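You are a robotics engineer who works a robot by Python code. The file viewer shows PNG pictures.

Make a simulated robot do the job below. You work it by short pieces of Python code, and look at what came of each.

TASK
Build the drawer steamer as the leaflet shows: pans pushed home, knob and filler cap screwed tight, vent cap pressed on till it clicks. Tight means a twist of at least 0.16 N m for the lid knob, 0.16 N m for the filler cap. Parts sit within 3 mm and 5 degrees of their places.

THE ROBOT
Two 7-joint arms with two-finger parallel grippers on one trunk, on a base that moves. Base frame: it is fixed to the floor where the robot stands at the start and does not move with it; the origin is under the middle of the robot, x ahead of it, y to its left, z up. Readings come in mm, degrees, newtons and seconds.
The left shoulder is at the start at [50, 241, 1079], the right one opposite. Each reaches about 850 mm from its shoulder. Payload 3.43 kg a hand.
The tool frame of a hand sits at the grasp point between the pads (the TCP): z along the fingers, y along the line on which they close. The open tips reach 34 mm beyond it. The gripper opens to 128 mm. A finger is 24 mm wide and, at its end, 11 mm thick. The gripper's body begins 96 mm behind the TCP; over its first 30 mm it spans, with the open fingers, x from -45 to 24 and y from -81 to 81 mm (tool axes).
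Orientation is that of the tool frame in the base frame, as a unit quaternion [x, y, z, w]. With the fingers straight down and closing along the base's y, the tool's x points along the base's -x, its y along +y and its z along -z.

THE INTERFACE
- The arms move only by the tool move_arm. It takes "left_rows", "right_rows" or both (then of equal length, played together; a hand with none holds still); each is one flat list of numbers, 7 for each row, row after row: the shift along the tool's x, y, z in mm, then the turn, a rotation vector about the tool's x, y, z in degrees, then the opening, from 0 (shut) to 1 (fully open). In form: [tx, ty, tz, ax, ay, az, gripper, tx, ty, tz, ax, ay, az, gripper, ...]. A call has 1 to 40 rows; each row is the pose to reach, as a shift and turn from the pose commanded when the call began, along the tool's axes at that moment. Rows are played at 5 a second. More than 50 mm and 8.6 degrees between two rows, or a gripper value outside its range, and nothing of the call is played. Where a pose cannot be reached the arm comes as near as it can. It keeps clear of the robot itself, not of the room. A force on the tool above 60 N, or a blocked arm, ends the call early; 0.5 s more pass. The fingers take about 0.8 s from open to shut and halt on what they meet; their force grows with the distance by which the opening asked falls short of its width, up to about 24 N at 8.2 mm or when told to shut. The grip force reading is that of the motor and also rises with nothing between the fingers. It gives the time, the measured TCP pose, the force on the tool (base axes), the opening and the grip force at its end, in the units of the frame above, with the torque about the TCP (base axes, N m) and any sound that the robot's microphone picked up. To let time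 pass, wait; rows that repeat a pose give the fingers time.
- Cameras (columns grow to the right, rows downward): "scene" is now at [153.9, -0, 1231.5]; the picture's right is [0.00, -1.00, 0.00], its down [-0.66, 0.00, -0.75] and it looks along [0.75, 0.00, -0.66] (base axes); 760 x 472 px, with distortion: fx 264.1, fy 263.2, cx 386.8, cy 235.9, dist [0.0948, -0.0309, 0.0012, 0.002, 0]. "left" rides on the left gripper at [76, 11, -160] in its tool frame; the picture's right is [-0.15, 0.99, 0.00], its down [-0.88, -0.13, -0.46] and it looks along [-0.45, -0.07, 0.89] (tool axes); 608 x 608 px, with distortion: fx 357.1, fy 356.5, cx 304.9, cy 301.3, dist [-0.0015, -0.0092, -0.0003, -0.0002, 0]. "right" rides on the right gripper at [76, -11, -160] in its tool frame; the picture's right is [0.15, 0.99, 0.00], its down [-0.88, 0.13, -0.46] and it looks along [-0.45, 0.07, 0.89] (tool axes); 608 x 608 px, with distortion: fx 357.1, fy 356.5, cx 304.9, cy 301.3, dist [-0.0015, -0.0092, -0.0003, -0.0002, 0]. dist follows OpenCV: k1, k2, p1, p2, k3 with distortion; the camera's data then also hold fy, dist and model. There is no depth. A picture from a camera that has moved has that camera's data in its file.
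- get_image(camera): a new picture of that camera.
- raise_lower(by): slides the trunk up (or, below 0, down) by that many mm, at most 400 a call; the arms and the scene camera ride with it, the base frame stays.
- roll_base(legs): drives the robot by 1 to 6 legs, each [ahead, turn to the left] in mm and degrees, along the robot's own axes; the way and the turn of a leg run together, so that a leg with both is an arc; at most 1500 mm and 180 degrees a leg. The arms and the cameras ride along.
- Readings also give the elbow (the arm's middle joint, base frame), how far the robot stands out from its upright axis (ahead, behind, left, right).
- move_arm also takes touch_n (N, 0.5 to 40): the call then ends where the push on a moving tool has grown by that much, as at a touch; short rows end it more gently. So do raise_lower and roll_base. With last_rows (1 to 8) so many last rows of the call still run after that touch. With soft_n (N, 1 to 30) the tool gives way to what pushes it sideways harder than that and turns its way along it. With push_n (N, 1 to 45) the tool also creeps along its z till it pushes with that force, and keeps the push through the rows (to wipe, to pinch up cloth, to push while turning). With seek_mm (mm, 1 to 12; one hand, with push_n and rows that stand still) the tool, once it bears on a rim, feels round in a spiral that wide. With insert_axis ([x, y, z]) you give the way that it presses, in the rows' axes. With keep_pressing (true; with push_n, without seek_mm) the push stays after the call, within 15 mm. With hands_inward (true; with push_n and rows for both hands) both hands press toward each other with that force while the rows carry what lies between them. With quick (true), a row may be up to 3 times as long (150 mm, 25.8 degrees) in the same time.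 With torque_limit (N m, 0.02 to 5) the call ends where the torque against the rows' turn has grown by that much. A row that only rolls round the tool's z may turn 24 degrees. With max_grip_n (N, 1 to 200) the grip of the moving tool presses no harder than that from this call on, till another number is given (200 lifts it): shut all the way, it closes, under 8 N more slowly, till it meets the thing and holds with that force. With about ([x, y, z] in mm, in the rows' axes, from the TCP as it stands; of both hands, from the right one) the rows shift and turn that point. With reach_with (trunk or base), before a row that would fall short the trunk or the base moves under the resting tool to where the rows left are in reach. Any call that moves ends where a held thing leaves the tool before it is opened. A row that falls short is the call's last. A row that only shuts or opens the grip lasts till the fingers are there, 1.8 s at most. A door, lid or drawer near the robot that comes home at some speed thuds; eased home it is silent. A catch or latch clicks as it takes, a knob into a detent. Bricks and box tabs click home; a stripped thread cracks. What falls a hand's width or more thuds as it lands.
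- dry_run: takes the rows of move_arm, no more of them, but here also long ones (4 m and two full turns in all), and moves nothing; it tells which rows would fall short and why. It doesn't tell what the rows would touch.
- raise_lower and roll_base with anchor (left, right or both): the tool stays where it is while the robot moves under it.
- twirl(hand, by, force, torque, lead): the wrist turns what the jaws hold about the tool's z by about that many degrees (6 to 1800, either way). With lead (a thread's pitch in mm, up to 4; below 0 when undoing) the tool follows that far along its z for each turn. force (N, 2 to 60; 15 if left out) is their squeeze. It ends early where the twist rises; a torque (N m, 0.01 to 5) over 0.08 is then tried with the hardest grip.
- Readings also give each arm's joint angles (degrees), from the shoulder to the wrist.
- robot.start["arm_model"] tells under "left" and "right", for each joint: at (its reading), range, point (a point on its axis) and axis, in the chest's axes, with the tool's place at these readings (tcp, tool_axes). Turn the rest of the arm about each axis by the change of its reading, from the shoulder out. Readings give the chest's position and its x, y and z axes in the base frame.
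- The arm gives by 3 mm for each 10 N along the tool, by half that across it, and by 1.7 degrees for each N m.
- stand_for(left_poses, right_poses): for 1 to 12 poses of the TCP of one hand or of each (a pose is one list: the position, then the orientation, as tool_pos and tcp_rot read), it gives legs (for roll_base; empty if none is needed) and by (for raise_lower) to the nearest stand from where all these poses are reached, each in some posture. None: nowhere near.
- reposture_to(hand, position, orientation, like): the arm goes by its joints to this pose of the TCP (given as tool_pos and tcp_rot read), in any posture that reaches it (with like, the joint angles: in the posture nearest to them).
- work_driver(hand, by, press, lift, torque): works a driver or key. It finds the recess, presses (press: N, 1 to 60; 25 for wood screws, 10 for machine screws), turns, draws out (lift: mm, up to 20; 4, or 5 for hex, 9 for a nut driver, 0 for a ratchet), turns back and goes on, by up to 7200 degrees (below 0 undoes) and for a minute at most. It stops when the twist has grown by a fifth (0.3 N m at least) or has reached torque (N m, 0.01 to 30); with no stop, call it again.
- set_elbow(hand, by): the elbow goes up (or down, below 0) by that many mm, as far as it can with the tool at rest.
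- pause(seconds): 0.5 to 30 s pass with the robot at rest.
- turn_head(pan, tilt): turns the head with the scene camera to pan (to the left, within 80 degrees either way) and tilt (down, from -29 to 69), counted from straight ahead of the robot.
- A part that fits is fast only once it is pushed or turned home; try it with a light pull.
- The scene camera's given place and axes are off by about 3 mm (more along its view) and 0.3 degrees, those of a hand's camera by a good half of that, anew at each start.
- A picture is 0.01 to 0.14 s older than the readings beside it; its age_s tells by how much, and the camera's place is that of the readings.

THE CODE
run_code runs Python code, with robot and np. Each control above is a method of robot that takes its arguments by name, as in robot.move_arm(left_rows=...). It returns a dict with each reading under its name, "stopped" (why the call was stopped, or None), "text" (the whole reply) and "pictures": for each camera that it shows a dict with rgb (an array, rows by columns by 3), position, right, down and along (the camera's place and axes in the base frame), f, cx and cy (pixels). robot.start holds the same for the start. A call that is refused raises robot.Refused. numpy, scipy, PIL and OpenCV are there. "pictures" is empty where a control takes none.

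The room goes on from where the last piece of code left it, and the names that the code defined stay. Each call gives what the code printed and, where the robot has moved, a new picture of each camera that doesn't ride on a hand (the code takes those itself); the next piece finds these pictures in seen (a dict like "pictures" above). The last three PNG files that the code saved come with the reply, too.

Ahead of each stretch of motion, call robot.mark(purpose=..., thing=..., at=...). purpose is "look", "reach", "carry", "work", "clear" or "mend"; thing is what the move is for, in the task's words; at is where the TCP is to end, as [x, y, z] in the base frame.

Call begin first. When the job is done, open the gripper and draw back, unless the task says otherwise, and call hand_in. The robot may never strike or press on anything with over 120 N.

Request:
begin()

```text
The code runs in /workdir/runs/start0.
time_s: 0.0
left_tool_pos: [342.2, 277.4, 1124.1]
left_tcp_rot: [-0.001, 1.0, 0.0, 0.001]
left_wrist_force: [0.6, -0.1, 0.2]
left_torque: [0.02, 0.03, -0.01]
left_gripper_width: 128.0
left_finger_force: 0.0
left_joint angles: [-10.8, 134.1, 42.2, 103.9, 138.9, -99.2, 39.5]
left_elbow: [106.5, 453.9, 1295.6]
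right_tool_pos: [301.5, -42.7, 1179.5]
right_tcp_rot: [0.001, 1.0, 0.0, 0.0]
right_wrist_force: [0.1, 0.5, -0.8]
right_torque: [-0.02, 0.0, 0.02]
right_gripper_width: 127.9
right_finger_force: 0.0
right_joint angles: [129.0, 15.9, -71.3, 88.5, -48.9, 115.2, -91.1]
right_elbow: [283.7, -308.9, 1274.5]
trunk travel left (down, up): [-250.0, 151.0]
robot x, y, heading: [1.5, -0.1, -0.1]
stands out: [390.0, 280.0, 529.0, 374.0]
chest position: [-0.6, 0.6, 1078.8]
chest axes: [[1.0, 0.0, 0.0], [0.0, 1.0, 0.0], [0.0, 0.0, 1.0]]
head pan, tilt: [0.0, 41.5]
at 0 s; pictures: scene
```

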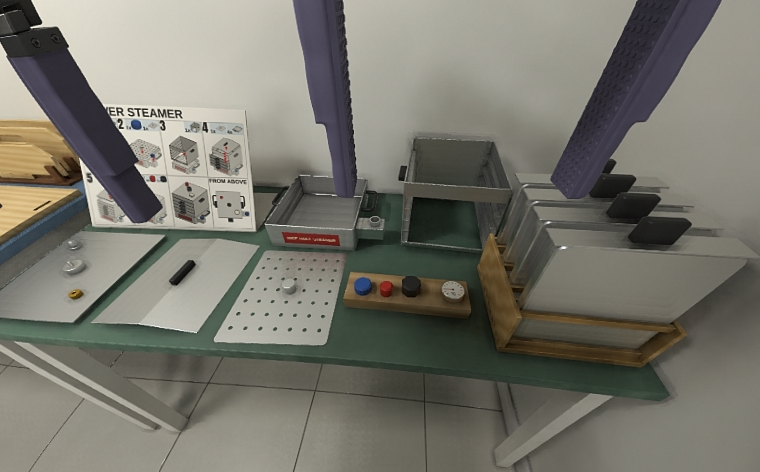

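```python
import numpy as np, cv2
from PIL import Image
print(robot.start.keys())
print(robot.start['arm_model'])
S=robot.start['pictures']['scene']
print({k:v for k,v in S.items() if k!='rgb'})
for c in ['left','right']:
    r=robot.get_image(camera=c)
    p=r['pictures'][c]
    print({k:v for k,v in p.items() if k!='rgb'})
    Image.fromarray(p['rgb']).save(f'{c}0.png')
Image.fromarray(S['rgb']).resize((1900,1180),Image.LANCZOS).save('s0.png')
```

```text
dict_keys(['stopped', 'text', 'time_s', 'left_tool_pos', 'left_tcp_rot', 'left_wrist_force', 'left_torque', 'left_gripper_width', 'left_finger_force', 'left_joint angles', 'left_elbow', 'right_tool_pos', 'right_tcp_rot', 'right_wrist_force', 'right_torque', 'right_gripper_width', 'right_finger_force', 'right_joint angles', 'right_elbow', 'trunk travel left (down, up)', 'robot x, y, heading', 'stands out', 'chest position', 'chest axes', 'head pan, tilt', 'pictures', 'arm_model'])
{'left': {'at': [-10.79, 134.11, 42.25, 103.93, 138.94, -99.25, 39.52], 'range': [[-66.0, 170.0], [-23.0, 147.0], [-147.0, 147.0], [2.0, 144.0], [-164.0, 164.0], [-115.0, 115.0], [-172.0, 172.0]], 'point': [[50.0, 176.8, 0.0], [50.0, 241.2, 0.0], [62.1, 307.9, 63.6], [106.7, 454.4, 218.7], [186.4, 405.9, 249.0], [341.9, 278.0, 281.9], [341.9, 278.0, 226.9]], 'axis': [[0.0, -1.0, 0.0], [0.9823, 0.0, -0.1872], [-0.1303, -0.7181, -0.6837], [0.561, 0.5152, -0.648], [-0.7621, 0.627, -0.1612], [-0.6353, -0.7723, -0.0003], [-0.0006, 0.0001, 1.0]], 'slides': [False, False, False, False, False, False, False], 'tcp': [342.0, 277.9, 45.9], 'tool_axes': [[-1.0, -0.0014, -0.0006], [-0.0014, 1.0, -0.0001], [0.0006, -0.0001, -1.0]]}, 'right': {'at': [129.04, 15.88, -71.3, 88.55, -48.86, 115.16, -91.06], 'range': [[-66.0, 170.0], [-23.0, 147.0], [-147.0, 147.0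], [2.0, 144.0], [-164.0, 164.0], [-115.0, 115.0], [-172.0, 172.0]], 'point': [[50.0, -176.7, 0.0], [50.0, -241.1, 0.0], [119.5, -266.6, 56.3], [281.6, -307.8, 196.1], [298.3, -226.9, 249.0], [302.0, -42.5, 336.2], [302.0, -42.4, 281.2]], 'axis': [[0.0, -1.0, 0.0], [0.6299, 0.0, -0.7767], [0.747, -0.2736, 0.6059], [-0.6648, -0.3083, 0.6804], [0.0183, 0.9038, 0.4275], [-0.9998, 0.0205, -0.0006], [0.0006, 0.0025, -1.0]], 'slides': [False, False, False, False, False, False, False], 'tcp': [302.1, -41.9, 100.2], 'tool_axes': [[-1.0, 0.002, -0.0006], [0.002, 1.0, 0.0025], [0.0006, 0.0025, -1.0]]}}
{'position': array([ 153.9,   -0. , 1231.5]), 'right': array([ 0., -1.,  0.]), 'down': array([-0.6628,  0.    , -0.7488]), 'along': array([ 0.7488,  0.    , -0.6628]), 'f': 264.1, 'cx': 386.8, 'cy': 235.9, 'fy': 263.2, 'dist': array([ 0.0948, -0.0309,  0.0012,  0.002 ,  0.    ]), 'model': 'radial', 'age_s': 0.031}
{'position': array([ 266.7,  291.3, 1284.4]), 'right': array([ 0.143 ,  0.9897, -0.0013]), 'down': array([ 0.8807, -0.1267,  0.4563]), 'along': array([ 0.4515, -0.0664, -0.8898]), 'f': 357.1, 'cx': 304.9, 'cy': 301.3, 'fy': 356.5, 'dist': array([-0.0015, -0.0092, -0.0003, -0.0002,  0.    ]), 'model': 'radial', 'age_s': 0.044}
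{'position': array([ 226.5,  -54.8, 1338.1]), 'right': array([-0.1446,  0.9895,  0.0019]), 'down': array([0.8805, 0.1279, 0.4564]), 'along': array([ 0.4514,  0.0677, -0.8898]), 'f': 357.1, 'cx': 304.9, 'cy': 301.3, 'fy': 356.5, 'dist': array([-0.0015, -0.0092, -0.0003, -0.0002,  0.    ]), 'model': 'radial', 'age_s': 0.041}
at 0 s; pictures: left0.png, right0.png, s0.png
```

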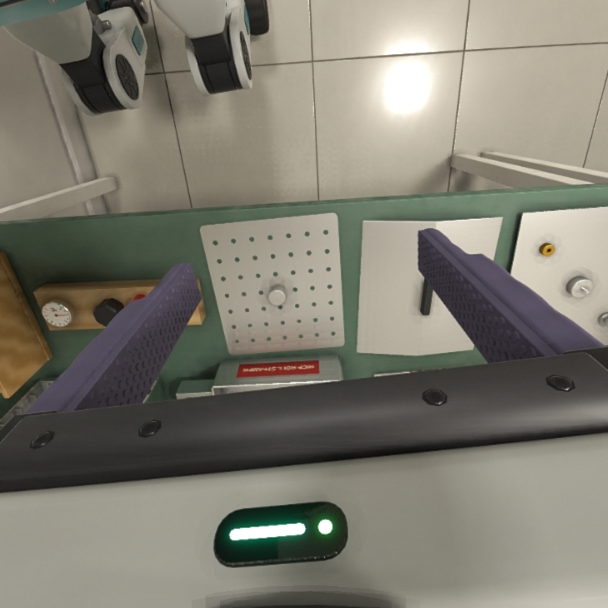

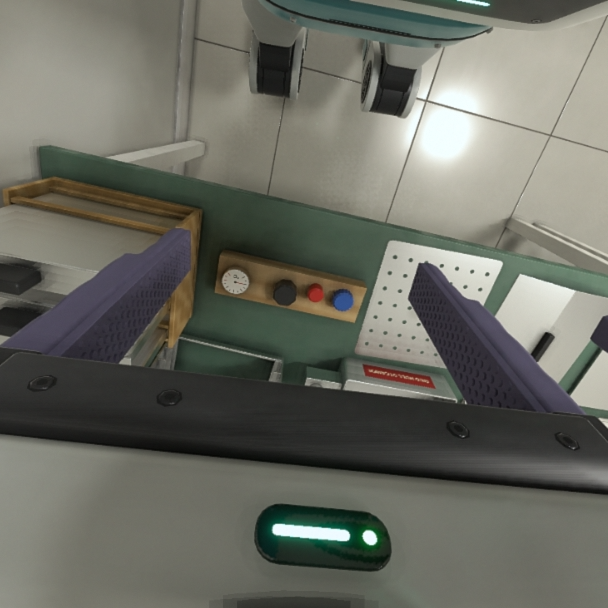

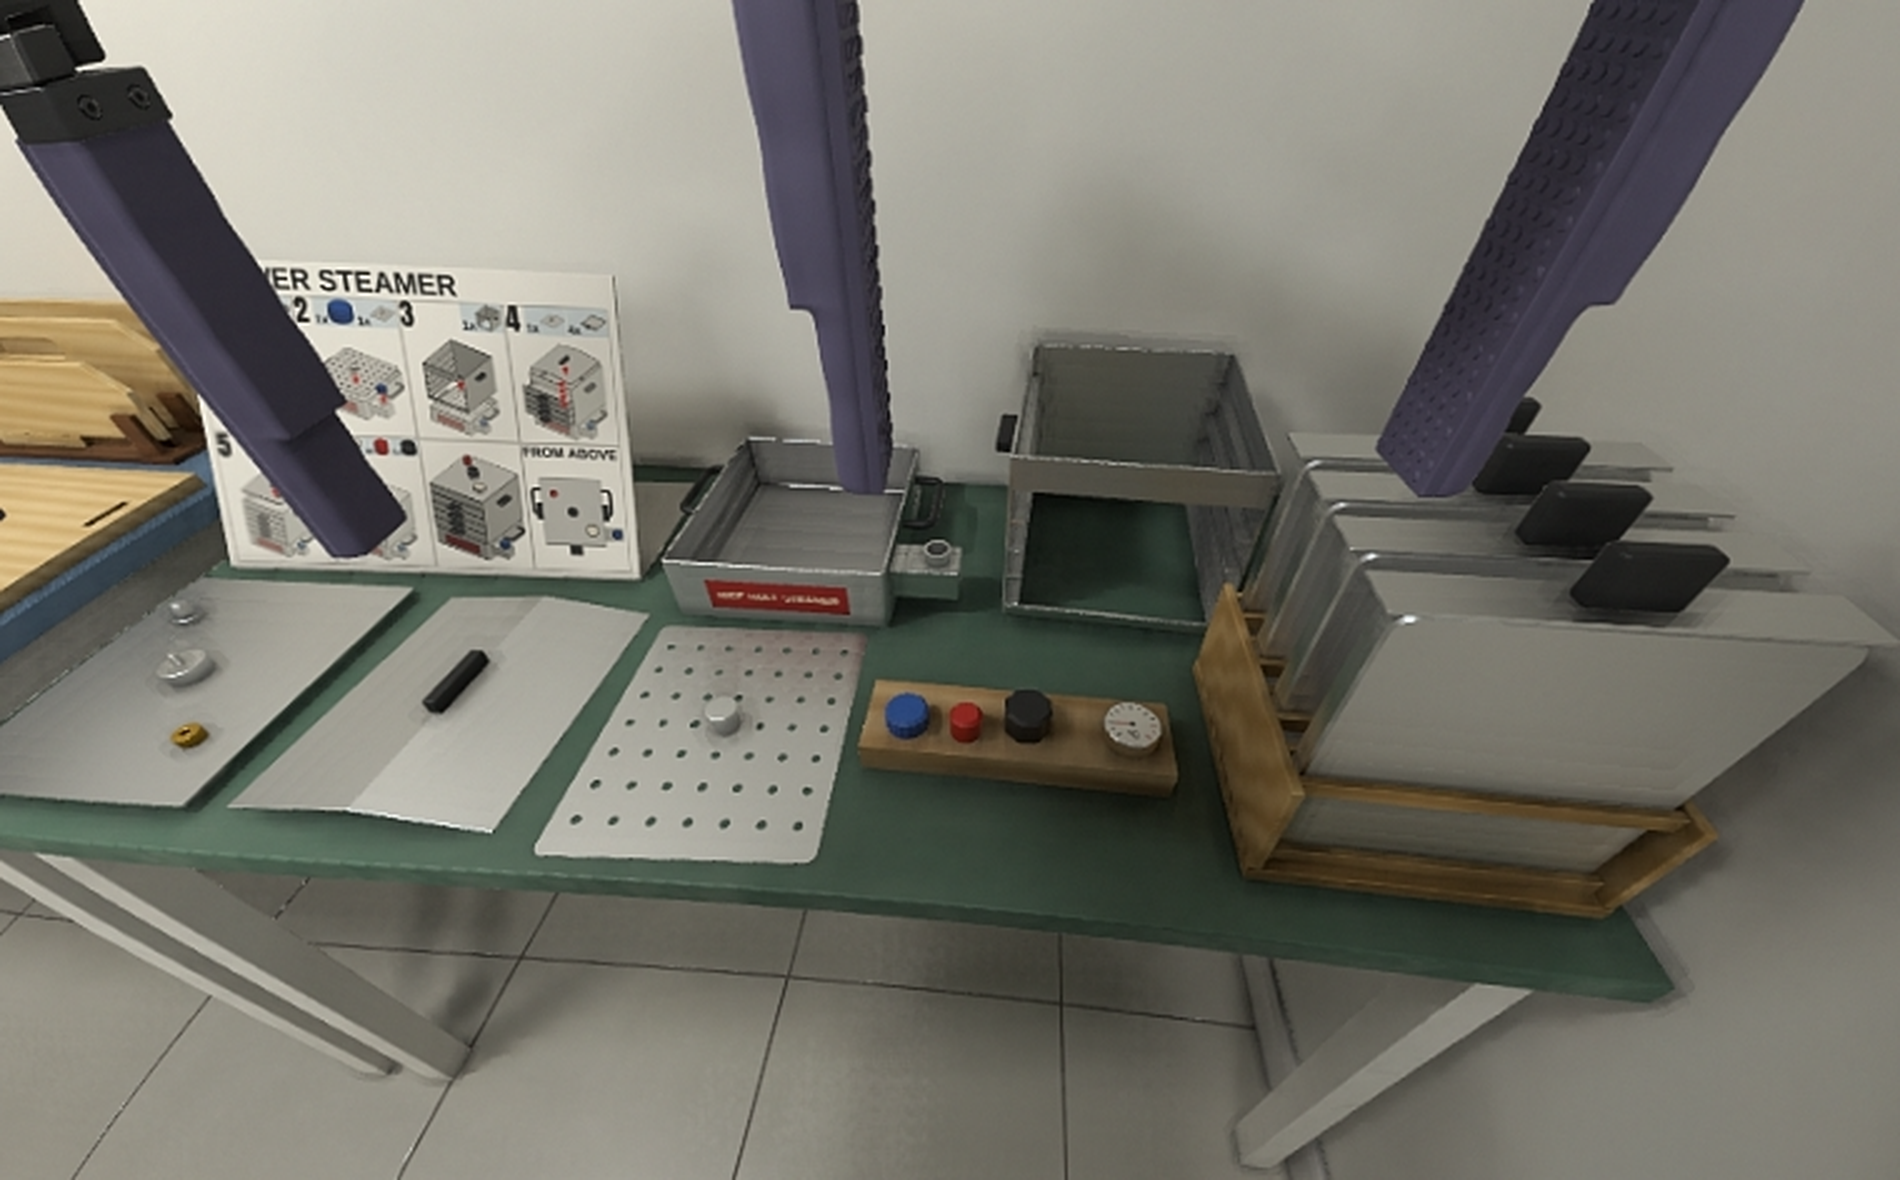

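```python
from scipy.spatial.transform import Rotation as Rot
import pickle
PIC={}
PIC['s0']=S
PIC['l0']=robot.get_image(camera='left')['pictures']['left']
PIC['r0']=robot.get_image(camera='right')['pictures']['right']
def Kd(p): return np.array([[p['f'],0,p['cx']],[0,p['fy'],p['cy']],[0,0,1.]]), np.array(p['dist'],float)
def camR(p):
    R=np.array([p['right'],p['down'],p['along']],float).T
    u,s,vt=np.linalg.svd(R); return u@vt
def ray(p,uv):
    K,d=Kd(p)
    n=cv2.undistortPointsIter(np.array([[uv]],float),K,d,None,None,(3,100,1e-10))[0,0]
    v=camR(p)@np.array([n[0],n[1],1.]); return np.array(p['position'],float), v/np.linalg.norm(v)
def proj(p,X):
    X=np.atleast_2d(np.array(X,float)); K,d=Kd(p)
    Xc=(X-p['position'])@camR(p)
    uv,_=cv2.projectPoints(Xc,np.zeros(3),np.zeros(3),K,d); return uv[:,0].squeeze()
def onz(p,uv,z):
    o,v=ray(p,uv); return o+v*(z-o[2])/v[2]
def onplane(p,uv,P,n):
    o,v=ray(p,uv); n=np.array(n,float); return o+v*((np.array(P)-o)@n)/(v@n)
def tri(*obs):
    A=np.zeros((3,3));b=np.zeros(3);rs=[]
    for p,uv in obs:
        if isinstance(p,str): p=PIC[p]
        o,v=ray(p,uv); M=np.eye(3)-np.outer(v,v);A+=M;b+=M@o;rs.append((o,M))
    X=np.linalg.solve(A,b); return X.round(1),[round(float(np.linalg.norm(M@(X-o))),1) for o,M in rs]
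def crop(p,box,s=4,name='c.png',grid=10,pts=None,gamma=1.0):
    if isinstance(p,str): p=PIC[p]
    x0,y0,x1,y1=box
    im=p['rgb'][y0:y1,x0:x1]
    im=cv2.resize(im,None,fx=s,fy=s,interpolation=cv2.INTER_CUBIC)
    if gamma!=1: im=(255*(im/255.)**gamma).astype(np.uint8)
    im=np.ascontiguousarray(im)
    if grid:
        for x in range((x0//grid+1)*grid,x1,grid):
            X=int((x-x0+.5)*s); cv2.line(im,(X,0),(X,8),(255,255,0),1)
            if (x//grid)%2==0: cv2.putText(im,str(x),(X-12,20),0,0.4,(255,255,0),1)
        for y in range((y0//grid+1)*grid,y1,grid):
            Y=int((y-y0+.5)*s); cv2.line(im,(0,Y),(8,Y),(255,255,0),1)
            if (y//grid)%2==0: cv2.putText(im,str(y),(10,Y+4),0,0.4,(255,255,0),1)
    if pts is not None:
        for q in np.atleast_2d(pts):
            cv2.drawMarker(im,(int(round((q[0]-x0+.5)*s)),int(round((q[1]-y0+.5)*s))),(255,0,255),cv2.MARKER_CROSS,9,1)
    Image.fromarray(im).save(name)
print('gauge',tri(('s0',(452.6,290)),('l0',(56,314)),('r0',(235,281))))
print('blue',tri(('s0',(362.6,284)),('r0',(342,299))))
print('red',tri(('s0',(386,286)),('r0',(315,292))))
print('black',tri(('s0',(411,283)),('r0',(285,292)),('l0',(107,312))))
print('plate knob',tri(('s0',(288.6,284)),('l0',(277,296))))
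print('plate corner FR',tri(('s0',(326,344)),('l0',(201,226)),('r0',(388,240))))
print('plate corner FL',tri(('s0',(214,341)),('l0',(337,213)),('r0',(503,261))))
print('brass',tri(('s0',(75,293)),('l0',(547,249))))
print('table corner',tri(('s0',(669,394)),('r0',(38,148))))
crop('s0',(80,95,270,240),7,'c.png')
```

```text
gauge (array([ 479.4, -132. ,  799.6]), [1.4, 0.4, 1.2])
blue (array([477.9,  45.6, 818.4]), [1.7, 1.7])
red (array([ 4.703e+02, -2.000e-01,  8.218e+02]), [1.9, 1.9])
black (array([485.5, -48.2, 807.5]), [3.4, 2.2, 2.0])
plate knob (array([510.9, 209.9, 776.2]), [2.0, 2.0])
plate corner FR (array([389.3, 112.9, 752.5]), [3.6, 2.3, 1.7])
plate corner FL (array([397.8, 318.2, 755.2]), [4.9, 2.0, 3.2])
brass (array([493.6, 622. , 775.8]), [4.5, 4.5])
table corner (array([ 328.1, -460.4,  731.7]), [2.3, 2.3])
at 0 s; pictures: c.png
```

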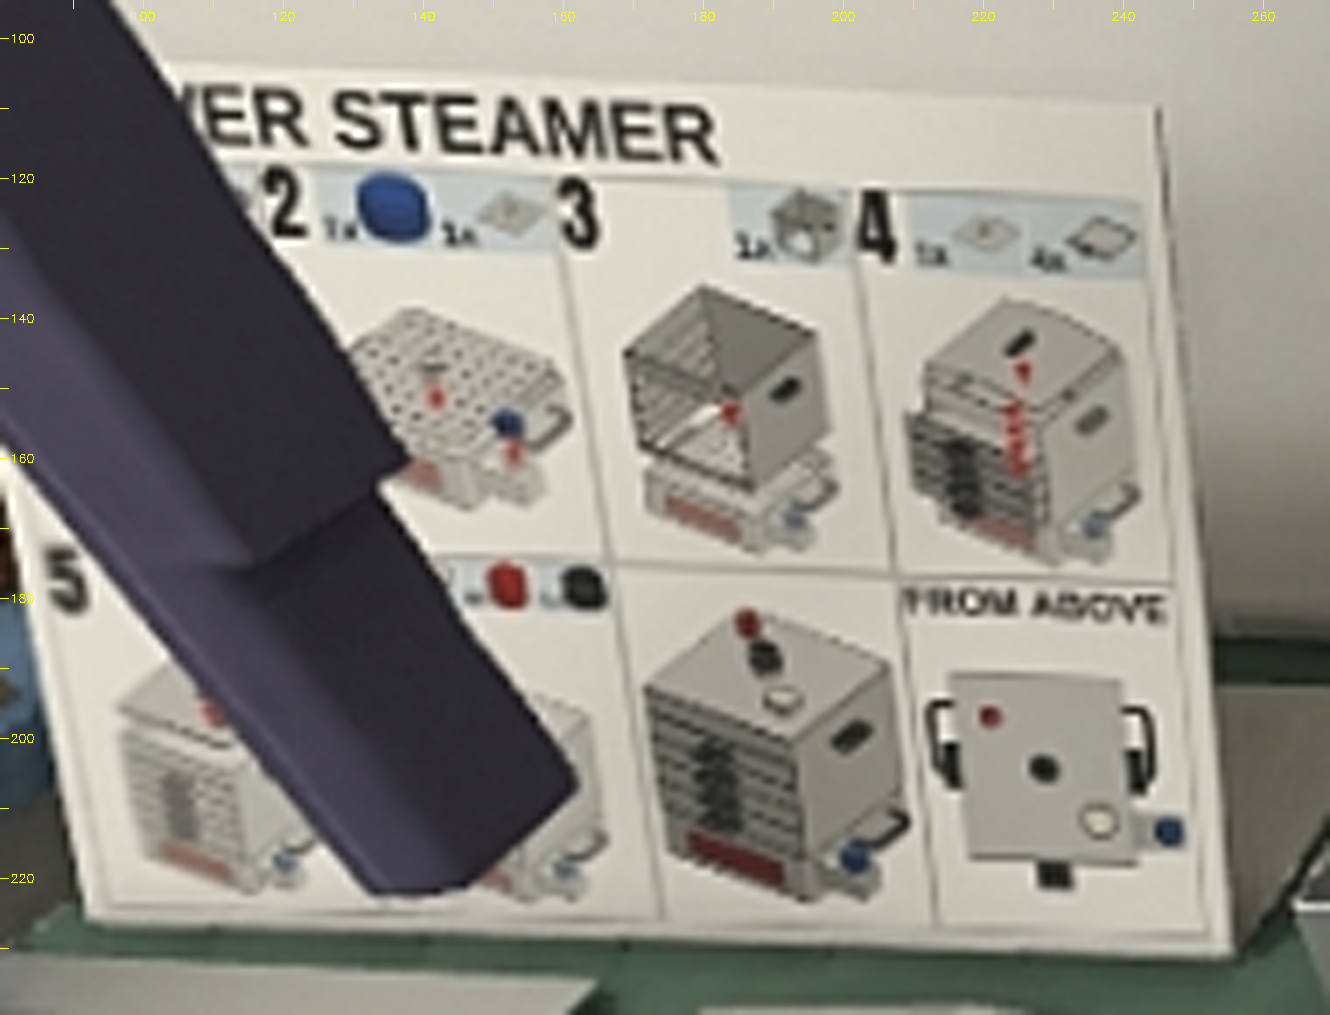

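```python
np.set_printoptions(suppress=True,precision=1,linewidth=160)
from scipy.spatial.transform import Slerp
from scipy.interpolate import PchipInterpolator, CubicSpline
ST=dict(robot.start)
def upd(r):
    for k,v in r.items():
        if k not in('pictures',): ST[k]=v
    return r
GR={'left':1.0,'right':1.0}
def pose(h): return np.array(ST[h+'_tool_pos'],float), Rot.from_quat(ST[h+'_tcp_rot'])
DOWN=Rot.from_quat([0,1,0,0])
def Rz(a): return Rot.from_euler('z',a,degrees=True)
def Ry(a): return Rot.from_euler('y',a,degrees=True)
def Rx(a): return Rot.from_euler('x',a,degrees=True)
def ori(yaw=0,pitch=0,roll=0):
    # fingers down, pitched forward by pitch, yawed about the vertical, rolled about the tool's z
    return Rz(yaw)*Ry(-pitch)*DOWN*Rz(roll)
def plan(h,wps,v=42,w=7.5,n=None,blend=25,start=None,g0=None,ease=True):
    """wps: list of (pos,rot,grip) (None keeps). returns list of (pos,rot,grip) rows along a rounded path"""
    p0,R0=start or pose(h); g=GR[h] if g0 is None else g0
    P=[p0];R=[R0];G=[g]
    for wp in wps:
        wp=list(wp)+[None]*(3-len(wp))
        P.append(P[-1] if wp[0] is None else np.array(wp[0],float)); R.append(R[-1] if wp[1] is None else wp[1]); G.append(G[-1] if wp[2] is None else wp[2])
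    T=[0]
    for i in range(1,len(P)):
        T.append(T[-1]+max(np.linalg.norm(P[i]-P[i-1])/v,np.degrees((R[i-1].inv()*R[i]).magnitude())/w,1e-3))
    T=np.array(T); P=np.array(P); sl=Slerp(T,Rot.concatenate(R))
    N=n or max(1,int(np.ceil(T[-1]+(1.5 if ease else 0))))
    u=np.arange(1,N+1)/N
    if ease and N>2:
        a=min(0.5,max(1-T[-1]/N,1e-3)); a=min(a,3/N); vm=1/(1-a)
        u=np.where(u<a,vm*u*u/(2*a),np.where(u>1-a,1-vm*(1-u)**2/(2*a),vm*(u-a/2)))
    out=[]
    for t in np.clip(u*T[-1],0,T[-1]):
        b=min(blend/v,t,T[-1]-t); ts=np.clip(np.linspace(t-b,t+b,9),0,T[-1])
        p=np.array([np.interp(ts,T,P[:,k]).mean() for k in range(3)])
        out.append((p,sl(ts).mean(),float(np.interp(t,T,G))))
    return out
def torows(h,path,start=None):
    p0,R0=start or pose(h); rows=[]
    for p,R,g in path:
        rows+=list(R0.inv().apply(p-p0))+list((R0.inv()*R).as_rotvec(degrees=True))+[min(1,max(0,g))]
    return [float(x) for x in rows]
def show(r,hs=('left','right')):
    print('stopped:',r.get('stopped'),'t',r.get('time_s'),'base',ST['robot x, y, heading'],'chest',ST['chest position'])
    for h in hs:
        print(h,*[f"{k}={ST[h+'_'+k]}" for k in('tool_pos','tcp_rot','wrist_force','torque','gripper_width','finger_force','joint angles')])
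    for l in r['text'].split('\n'):
        if not l.startswith(('left_','right_','time_s','trunk travel','robot x','stands out','chest ','head pan')): print('  >',l)
def play(left=None,right=None,dry=False,**kw):
    a={}
    n=max(len(left or []),len(right or []))
    if left: left=left+[left[-1]]*(n-len(left)); a['left_rows']=torows('left',left)
    if right: right=right+[right[-1]]*(n-len(right)); a['right_rows']=torows('right',right)
    if dry:
        r=robot.dry_run(**a); print(n,'rows:',r['text']); return r
    r=upd(robot.move_arm(**a,**kw))
    if left: GR['left']=left[-1][2]
    if right: GR['right']=right[-1][2]
    show(r,[h for h,x in(('left',left),('right',right)) if x]); return r
def snap(c,name,n=1):
    ps=[robot.get_image(camera=c)['pictures'][c] for i in range(n)]
    p=dict(ps[-1]); p['rgb']=np.mean([q['rgb'] for q in ps],0).round().astype(np.uint8)
    if c!='scene': p['tcp']=pose(c)
    PIC[name]=p; return p
def save(name,s=2,f=None):
    im=PIC[name]['rgb']; Image.fromarray(cv2.resize(im,None,fx=s,fy=s,interpolation=cv2.INTER_CUBIC)).save(f or name+'.png')
for nme,uv in dict(lfBL=(92,226),lfBR=(255,231),tankFL=(274,246),tankFR=(355,249),cabFL=(402,245),cabFR=(481,251),rackFL=(497,351),rackFR=(643,366),lidFR=(74,322),lidBR=(166,236),roofFL=(92,322),roofFR=(197,332),roofBR=(259,245),tabF1=(0,335),tabF2=(660,392),tabB=(392,194)).items():
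    print(nme,onz(S,uv,750))
pl=plan('left',[([640,500,985],ori(-3,52))])
play(left=pl,dry=True)
```

```text
lfBL [739.8 797.5 750. ]
lfBR [718.6 363.7 750. ]
tankFL [658.3 293.7 750. ]
tankFR [646.3  82.7 750. ]
cabFL [661.4 -40.2 750. ]
cabFR [ 639.7 -240.3  750. ]
rackFL [ 383.9 -198.4  750. ]
rackFR [ 365.6 -432.3  750. ]
lidFR [449.3 600.7 750. ]
lidBR [698.3 582.4 750. ]
roofFL [448.9 566.8 750. ]
roofFR [423.4 359.3 750. ]
roofBR [662.3 332.9 750. ]
tabF1 [421.3 719.7 750. ]
tabF2 [ 325.9 -430.1  750. ]
tabB [910.1 -17.4 750. ]
11 rows: every row is in reach
at 0 s; pictures: scene
```

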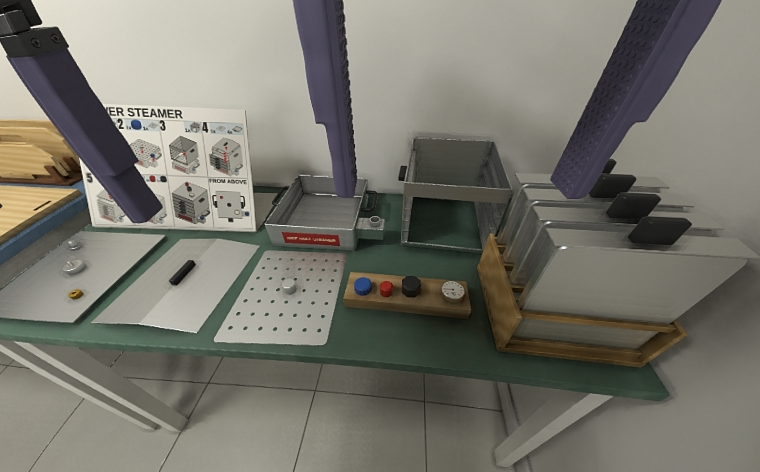

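```python
robot.mark(purpose='look',thing='leaflet',at=[635,550,995])
play(left=plan('left',[([635,550,995],ori(0,53))]))
snap('left','l1',4); snap('scene','s1',4)
Image.fromarray(cv2.resize(PIC['l1']['rgb'][::-1,::-1],None,fx=2.5,fy=2.5,interpolation=cv2.INTER_CUBIC)).save('l1.png')
```

```text
stopped: None t 3.0 base [1.5, -0.1, -0.1] chest [-0.7, 0.5, 1078.8]
left tool_pos=[631.7, 551.5, 994.2] tcp_rot=[0.0, 0.896, 0.002, 0.444] wrist_force=[-0.5, -0.6, -0.6] torque=[-0.03, 0.01, 0.01] gripper_width=128.0 finger_force=0.0 joint angles=[-43.0, 111.2, 35.7, 76.1, 108.8, -32.2, -2.2]
  > left joints allow a turn about the tool's z of: [170.0, -200.0]
at 3 s; pictures: scene, l1.png
```

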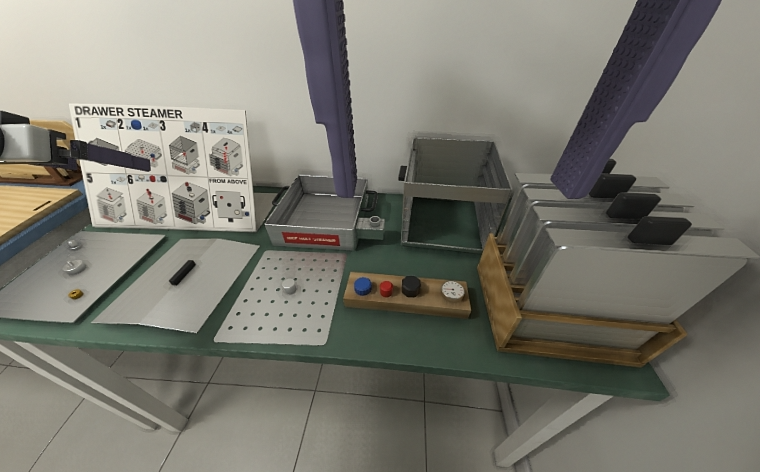

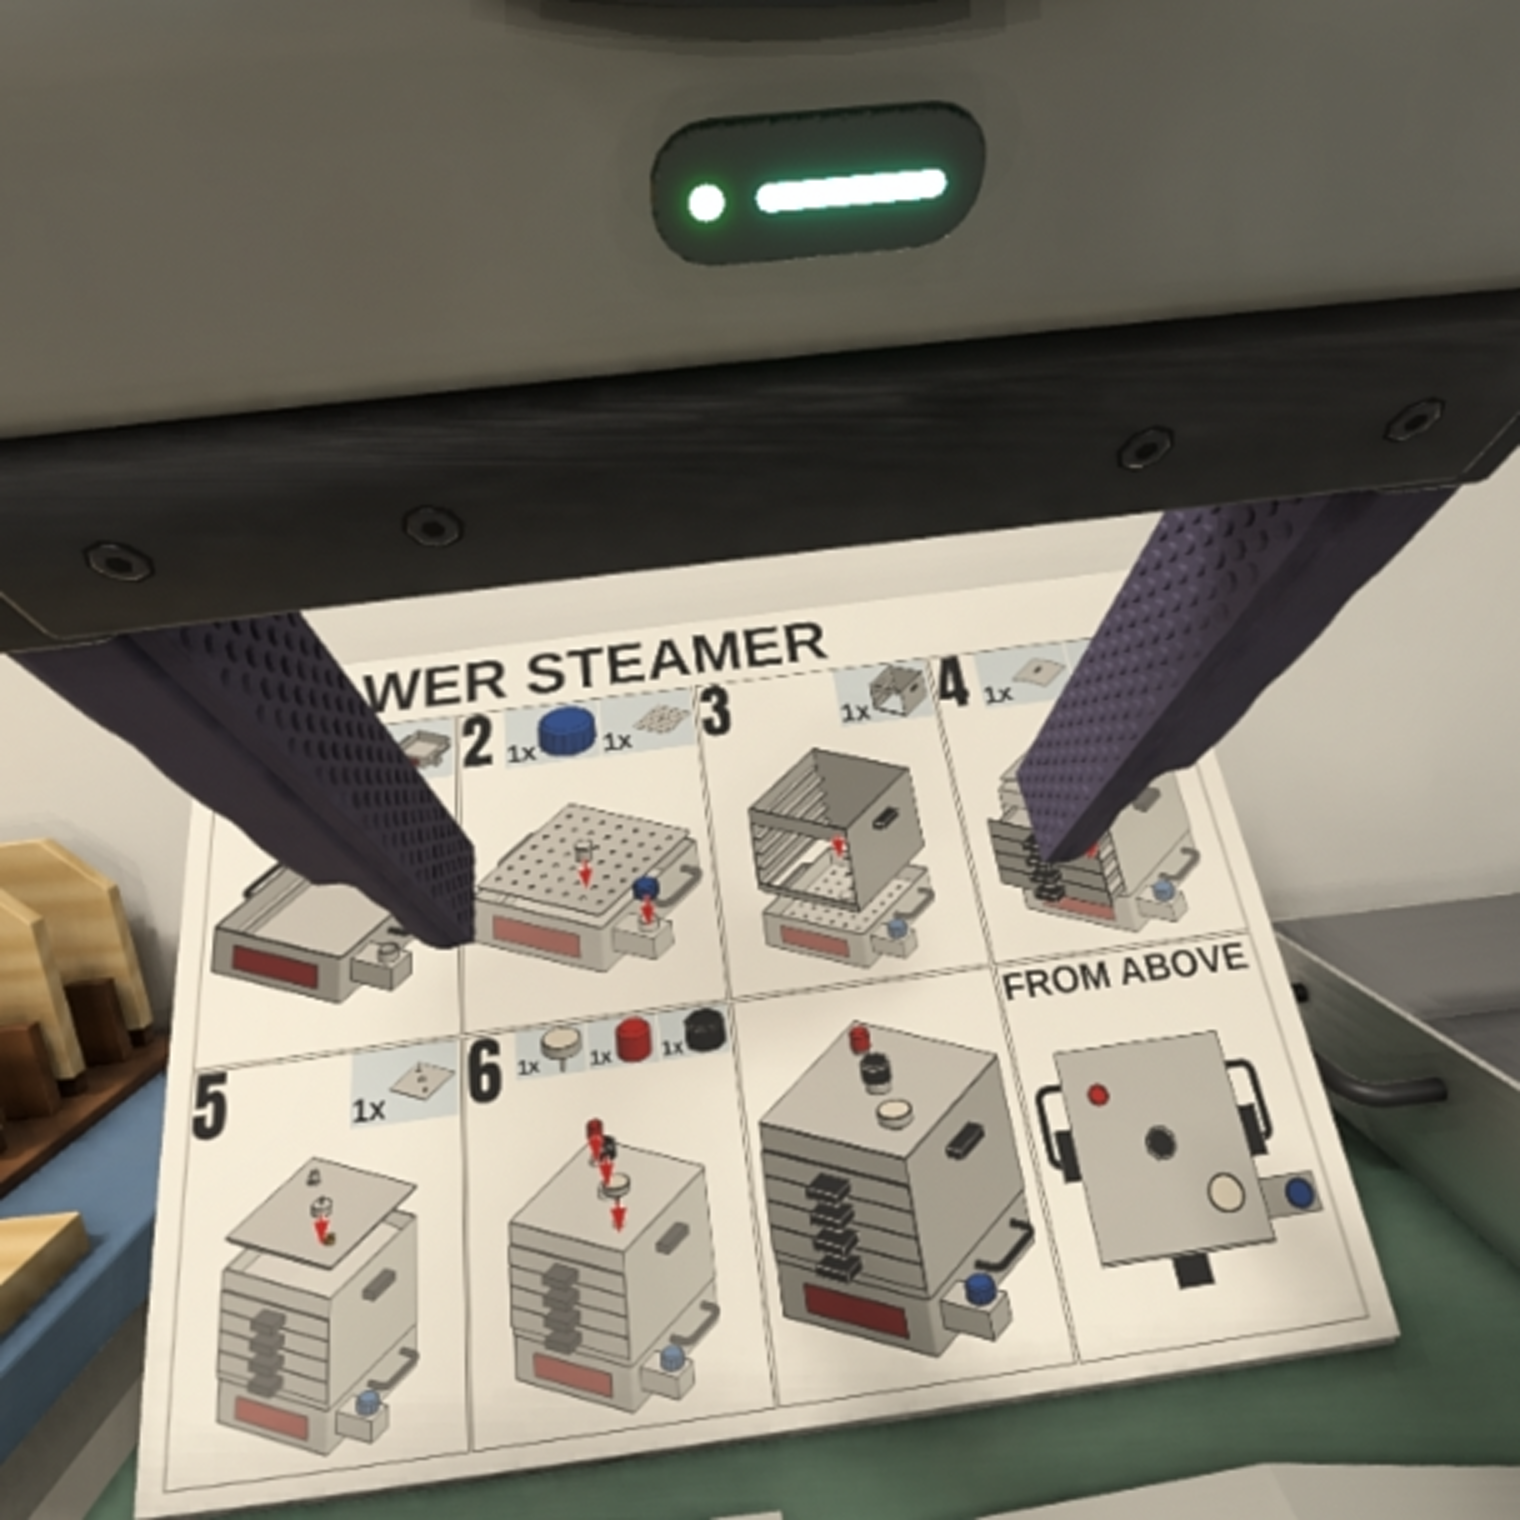

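```python
snap('scene','s1',12)
crop('s1',(255,160,400,260),9,'a.png')
crop('s1',(390,125,540,265),9,'b.png')
crop('s1',(470,150,760,380),5,'c.png')
```

```text
at 3 s; pictures: a.png, b.png, c.png
```

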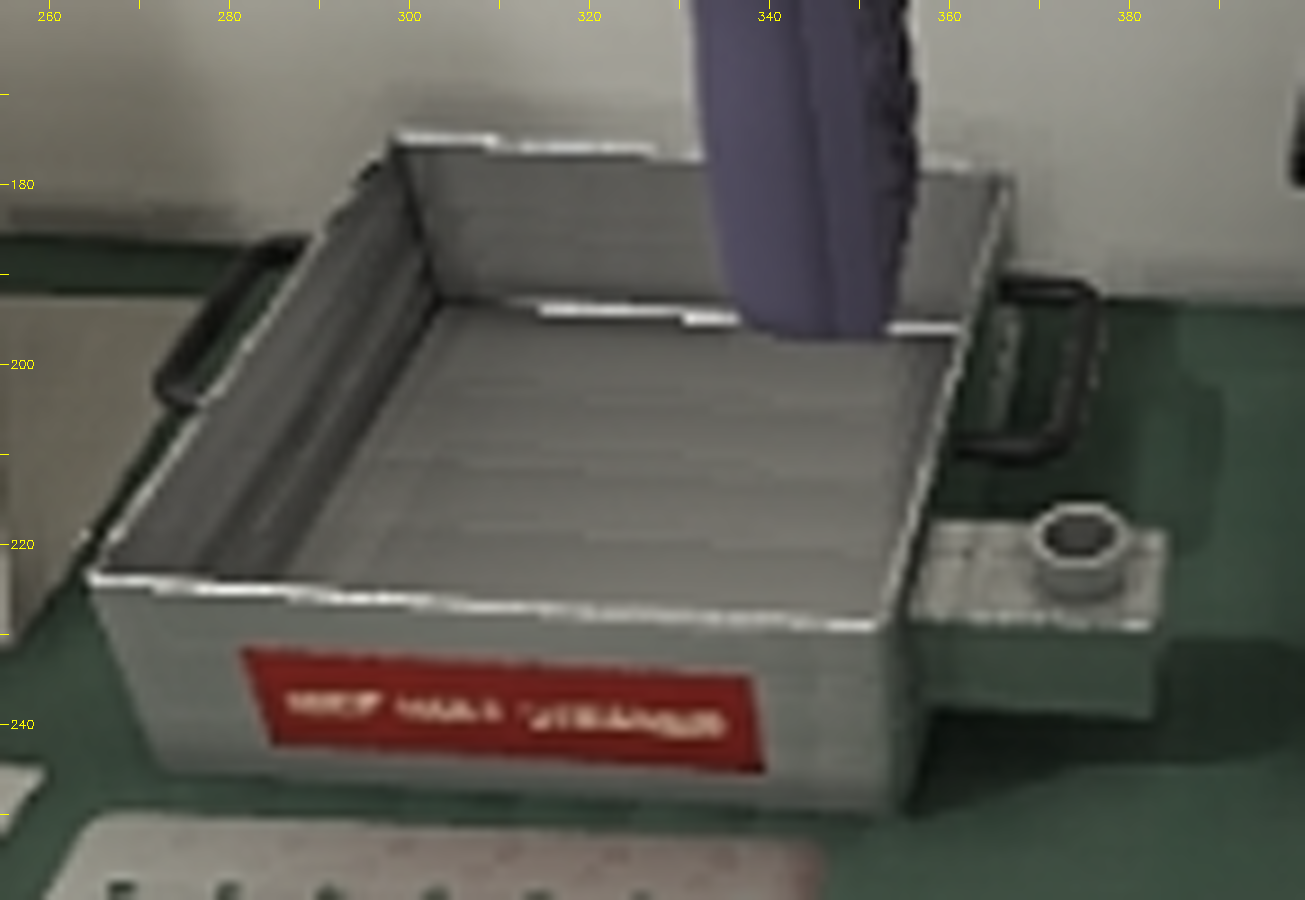

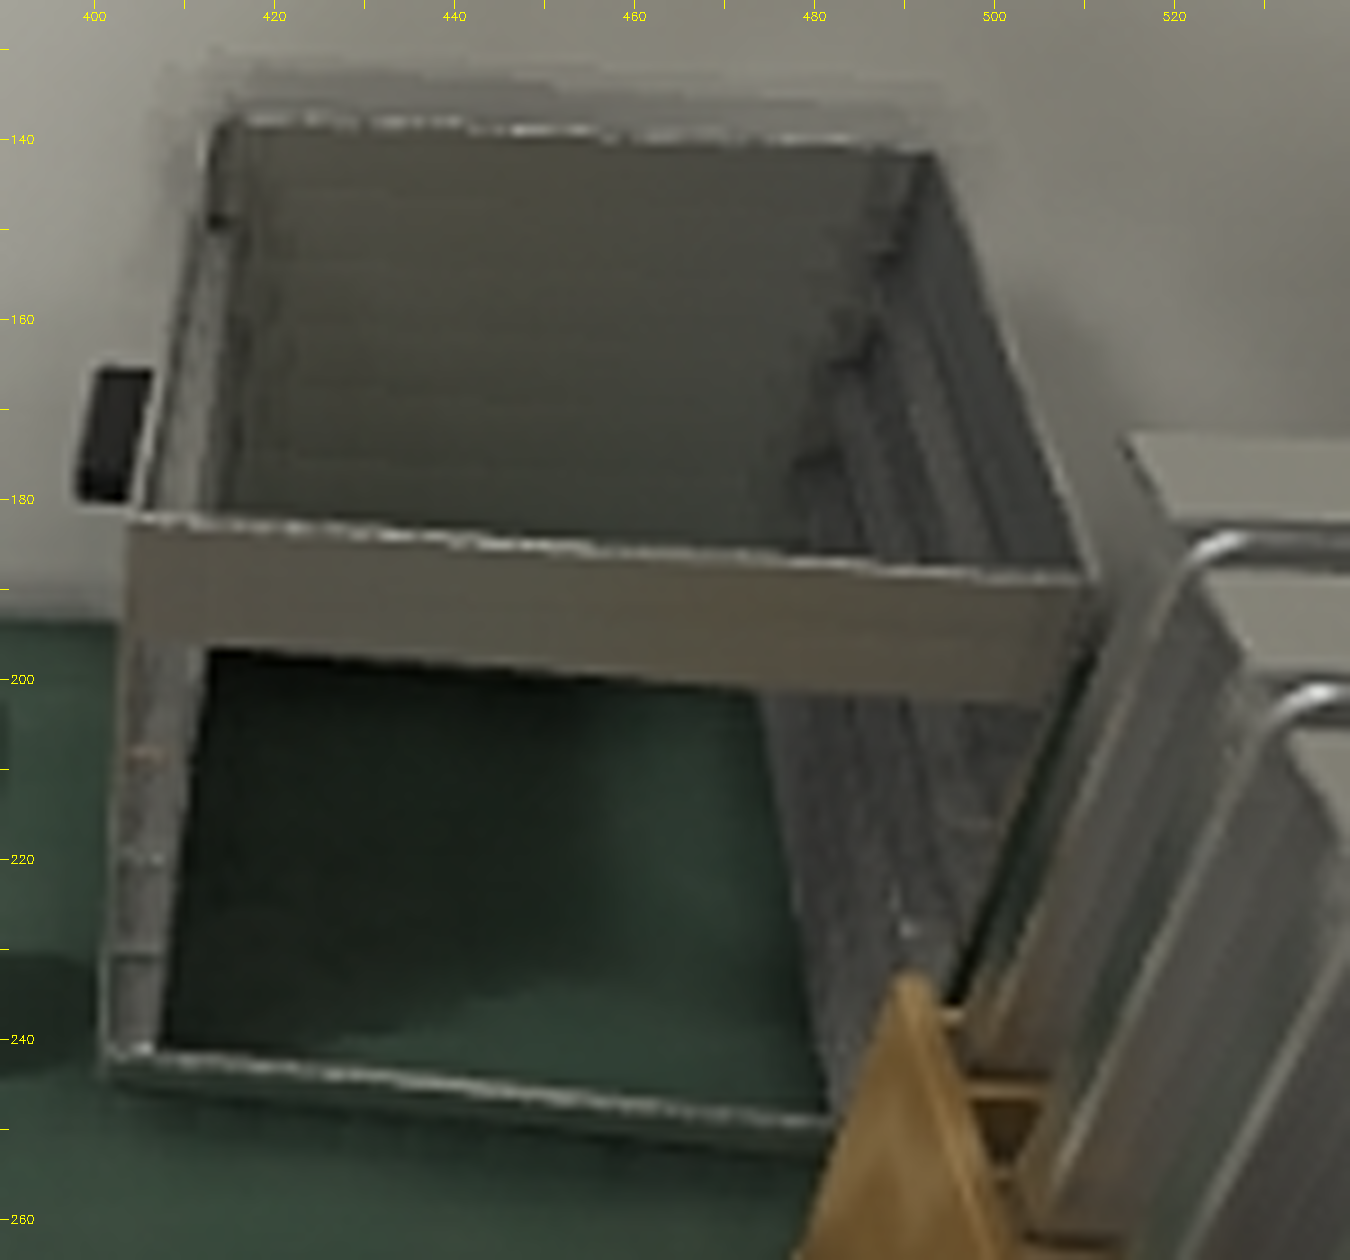

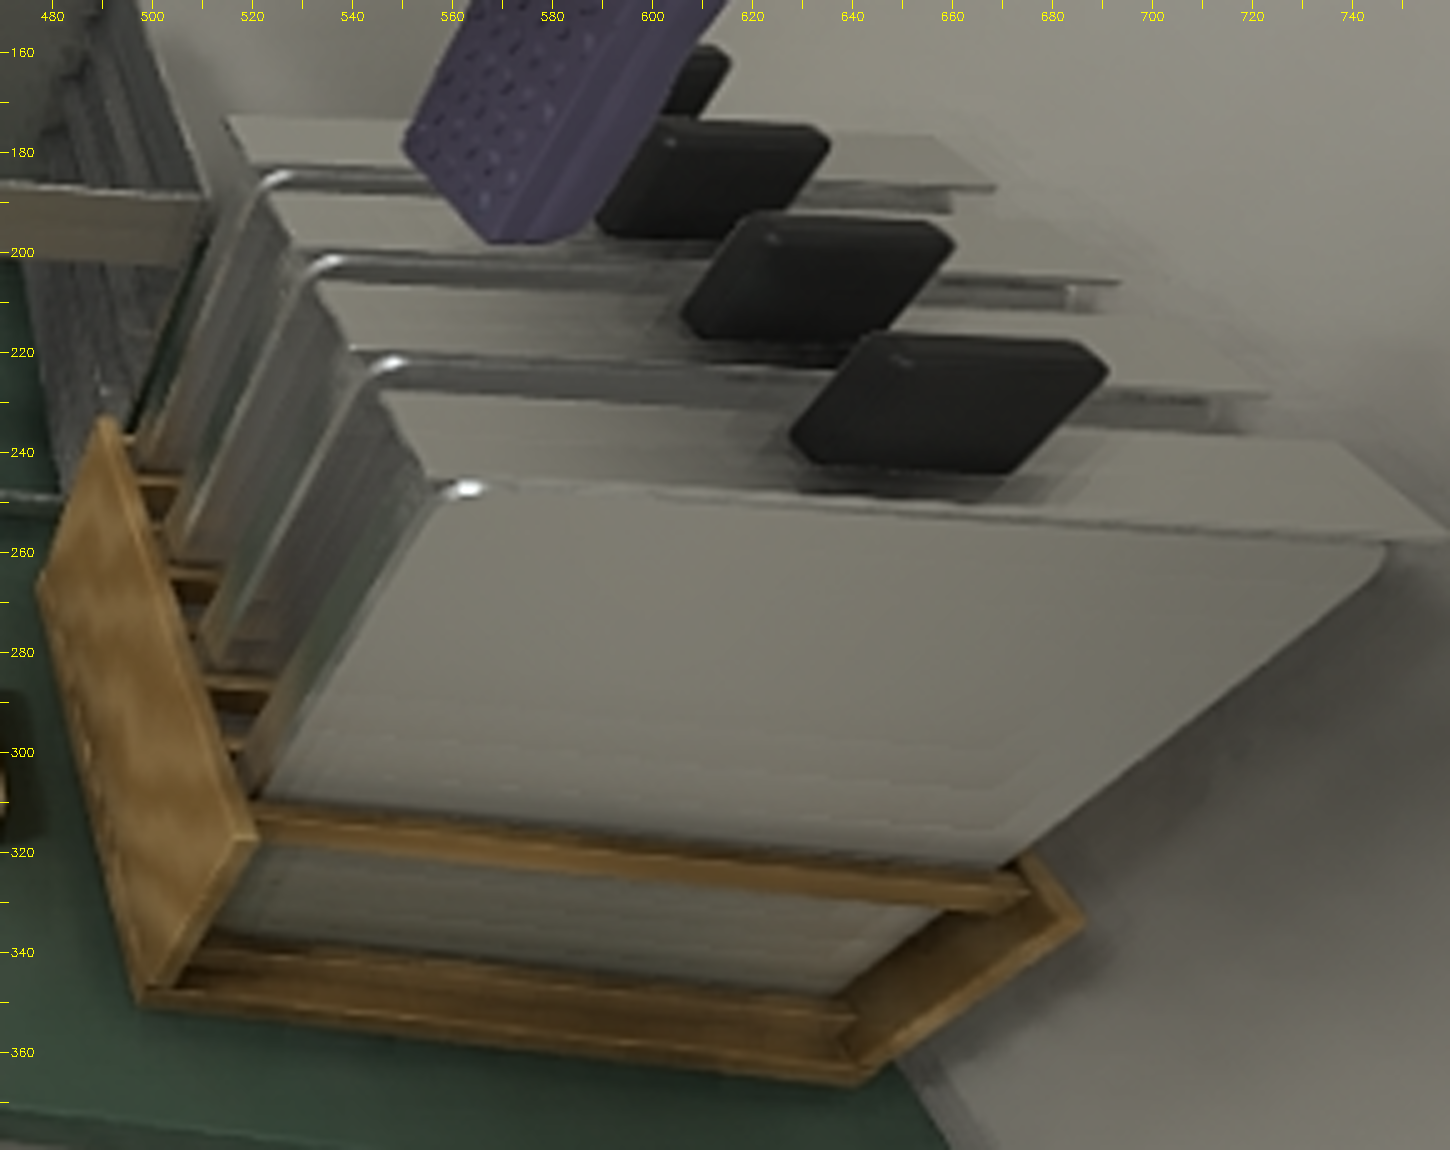

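```python
from scipy.optimize import least_squares
AM=robot.start['arm_model']
def fk(h,q,allp=False):
    m=AM[h]; R=np.eye(3); t=np.zeros(3); pts=[]
    for i in range(7):
        p=np.array(m['point'][i]); a=np.array(m['axis'][i]); a=a/np.linalg.norm(a)
        pts.append(R@p+t)
        Ri=cv2.Rodrigues(a*np.radians(q[i]-m['at'][i]))[0]
        t=R@(p-Ri@p)+t; R=R@Ri
    P=R@np.array(m['tcp'])+t; Rt=R@np.array(m['tool_axes']).T
    return (P,Rt,np.array(pts)) if allp else (P,Rt)
def chest(): return np.array(ST['chest position'],float), np.array(ST['chest axes'],float).T
c,Rc=chest()
for h in('left','right'):
    P,Rt,pts=fk(h,ST[h+'_joint angles'],True); print(h,c+Rc@P,ST[h+'_tool_pos'],Rot.from_matrix(Rc@Rt).as_quat().round(3)*1000)
    print(np.linalg.norm(np.diff(pts,axis=0),axis=1))
def ik(h,p,R,q0=None,ch=None,tries=1,margin=3):
    c,Rc=ch or chest(); pl=Rc.T@(np.array(p,float)-c); Rl=Rc.T@R.as_matrix()
    rg=np.array(AM[h]['range']); lo,hi=rg[:,0]+margin,rg[:,1]-margin; out=[]
    for k in range(tries):
        qs=np.clip(q0,lo+.1,hi-.1) if (q0 is not None and k==0) else np.random.uniform(lo,hi)
        def f(q):
            P,Rt=fk(h,q); return np.r_[P-pl,200*cv2.Rodrigues(Rl.T@Rt)[0].ravel(),0.003*(q-qs)]
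        s=least_squares(f,qs,bounds=(lo,hi),max_nfev=60); out.append((np.linalg.norm(s.fun[:6]),s.x))
    return sorted(out,key=lambda a:a[0])
s1=PIC['s1']
def vert(p,uvb,uvt,zb=750):
    B=onz(p,uvb,zb); o,v=ray(p,uvt); t=((B[:2]-o[:2])@v[:2])/(v[:2]@v[:2]); return B,o+t*v
print('tank',vert(s1,(272.5,245),(264.5,223.5)),vert(s1,(354.5,250),(353,229)))
for z in(815,820,825): print(z,[onz(s1,uv,z) for uv in[(264.5,223.5),(353.5,229),(366.5,179.5),(298.5,174.5)]])
print('cab',vert(s1,(401,244),(404,182)))
for z in(920,930,940): print(z,[onz(s1,uv,z) for uv in[(404,182),(511.5,189),(493,141.5),(413.5,137.5)]])
print('neck',onz(s1,(374.5,219),815))
for z in(1000,1010,1020): print(z,[onz(s1,uv,z) for uv in[(555,245.5),(760,257),(738,238),(545.5,228)]])
print(robot.stand_for(right_poses=[[680,28,850,0,1,0,0],[478,45,820,0,1,0,0]],left_poses=[[511,210,770,0,1,0,0],[770,180,860,0,1,0,0]])['text'])
```

```text
left [631.9 551.4 994.5] [631.7, 551.5, 994.2] [  1. 896.   1. 444.]
[ 64.4  93.  218.   98.1 204.   55. ]
right [ 301.4  -41.7 1179.2] [301.4, -42.8, 1179.5] [   1. 1000.    1.    1.]
[ 64.4  93.  218.   98.1 204.   55. ]
tank (array([662.2, 298.6, 750. ]), array([662.8, 297.5, 821.7])) (array([642.6,  83.6, 750. ]), array([643. ,  81.5, 821. ]))
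815 [array([671.1, 302.4, 815. ]), array([650.1,  81.5, 815. ]), array([891.2,  63.4, 815. ]), array([920.1, 280.7, 815. ])]
820 [array([664.9, 298.7, 820. ]), array([644.1,  80.5, 820. ]), array([882.4,  62.6, 820. ]), array([910.9, 277.4, 820. ])]
825 [array([658.7, 295.1, 825. ]), array([638.1,  79.6, 825. ]), array([873.5,  61.9, 825. ]), array([901.7, 274. , 825. ])]
cab (array([665.3, -37.8, 750. ]), array([665.3, -37.6, 936.4]))
920 [array([693.8, -39.7, 920. ]), array([ 659.9, -270.1,  920. ]), array([ 917., -305.,  920.]), array([955.2, -80.4, 920. ])]
930 [array([676.5, -38.4, 930. ]), array([ 643.7, -261.4,  930. ]), array([ 892.5, -295.2,  930. ]), array([929.5, -77.8, 930. ])]
940 [array([659.1, -37.1, 940. ]), array([ 627.4, -252.7,  940. ]), array([ 868. , -285.4,  940. ]), array([903.8, -75.2, 940. ])]
neck [690.1  31.5 815. ]
1000 [array([ 397.8, -206.8, 1000. ]), array([ 380.1, -422.5, 1000. ]), array([ 412.4, -427.3, 1000. ]), array([ 431.5, -210.4, 1000. ])]
1010 [array([ 387.2, -197.9, 1010. ]), array([ 370.3, -404.3, 1010. ]), array([ 401.2, -408.8, 1010. ]), array([ 419.5, -201.4, 1010. ])]
1020 [array([ 376.7, -188.9, 1020. ]), array([ 360.5, -386. , 1020. ]), array([ 390.1, -390.4, 1020. ]), array([ 407.5, -192.3, 1020. ])]
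legs: [[0.0, 18.4], [237.2, 0.0], [0.0, -18.4]]
by: 0.0
at 3 s; pictures: scene
```

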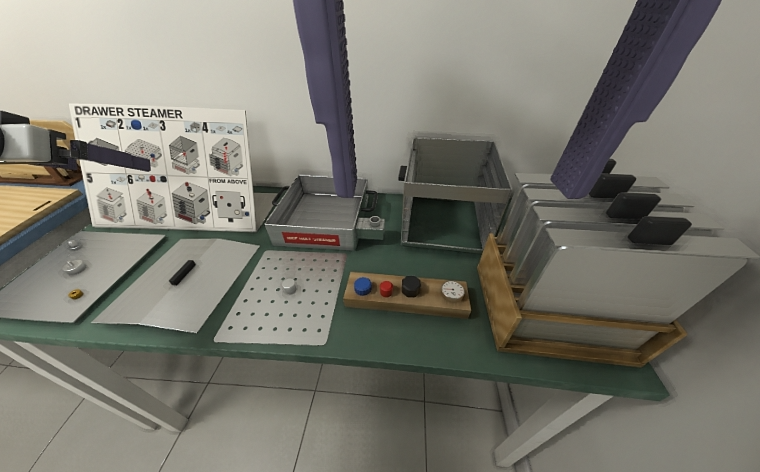

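```python
def camtool(p,tcp):
    P,R=tcp; return R.inv().apply(p['position']-P), R.inv().as_matrix()@camR(p)
np.set_printoptions(precision=3)
print(camtool(PIC['l1'],PIC['l1']['tcp']))
print(camtool(PIC['l0'],(np.array(robot.start['left_tool_pos']),Rot.from_quat(robot.start['left_tcp_rot']))))
print(camtool(PIC['r0'],(np.array(robot.start['right_tool_pos']),Rot.from_quat(robot.start['right_tcp_rot']))))
r=robot.get_image(camera='right'); print(r['text']); print(camtool(r['pictures']['right'],pose('right')))
print(PIC['s1']['position'],PIC['s1']['along'])
np.set_printoptions(precision=1)
for x in (850,900,950,1050):
    print(x,robot.stand_for(right_poses=[[x,-241,850,0,1,0,0]],left_poses=[[x,241,850,0,1,0,0]])['text'])
crop('r0',(150,0,608,200),3,'a.png',grid=20)
crop('l0',(0,0,350,200),3,'b.png',grid=20)
```

```text
(array([  75.387,   12.139, -159.882]), array([[-0.147, -0.88 , -0.451],
       [ 0.989, -0.129, -0.07 ],
       [ 0.003, -0.457,  0.89 ]]))
(array([  75.151,   14.051, -160.451]), array([[-0.145, -0.881, -0.45 ],
       [ 0.989, -0.128, -0.067],
       [ 0.002, -0.455,  0.891]]))
(array([  74.976,  -12.25 , -158.6  ]), array([[ 0.147, -0.88 , -0.451],
       [ 0.989,  0.13 ,  0.069],
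       [-0.002, -0.456,  0.89 ]]))
taken
(array([  74.758,  -12.25 , -158.85 ]), array([[ 0.147, -0.881, -0.45 ],
       [ 0.989,  0.13 ,  0.069],
       [-0.002, -0.455,  0.891]]))
[ 153.9   -0.1 1231.5] [ 0.749  0.    -0.663]
850 legs: [[0.0, 18.4], [237.2, 0.0], [0.0, -18.4]]
by: 0.0
900 legs: None
by: None
950 legs: None
by: None
1050 legs: None
by: None
at 3 s; pictures: scene, a.png, b.png
```

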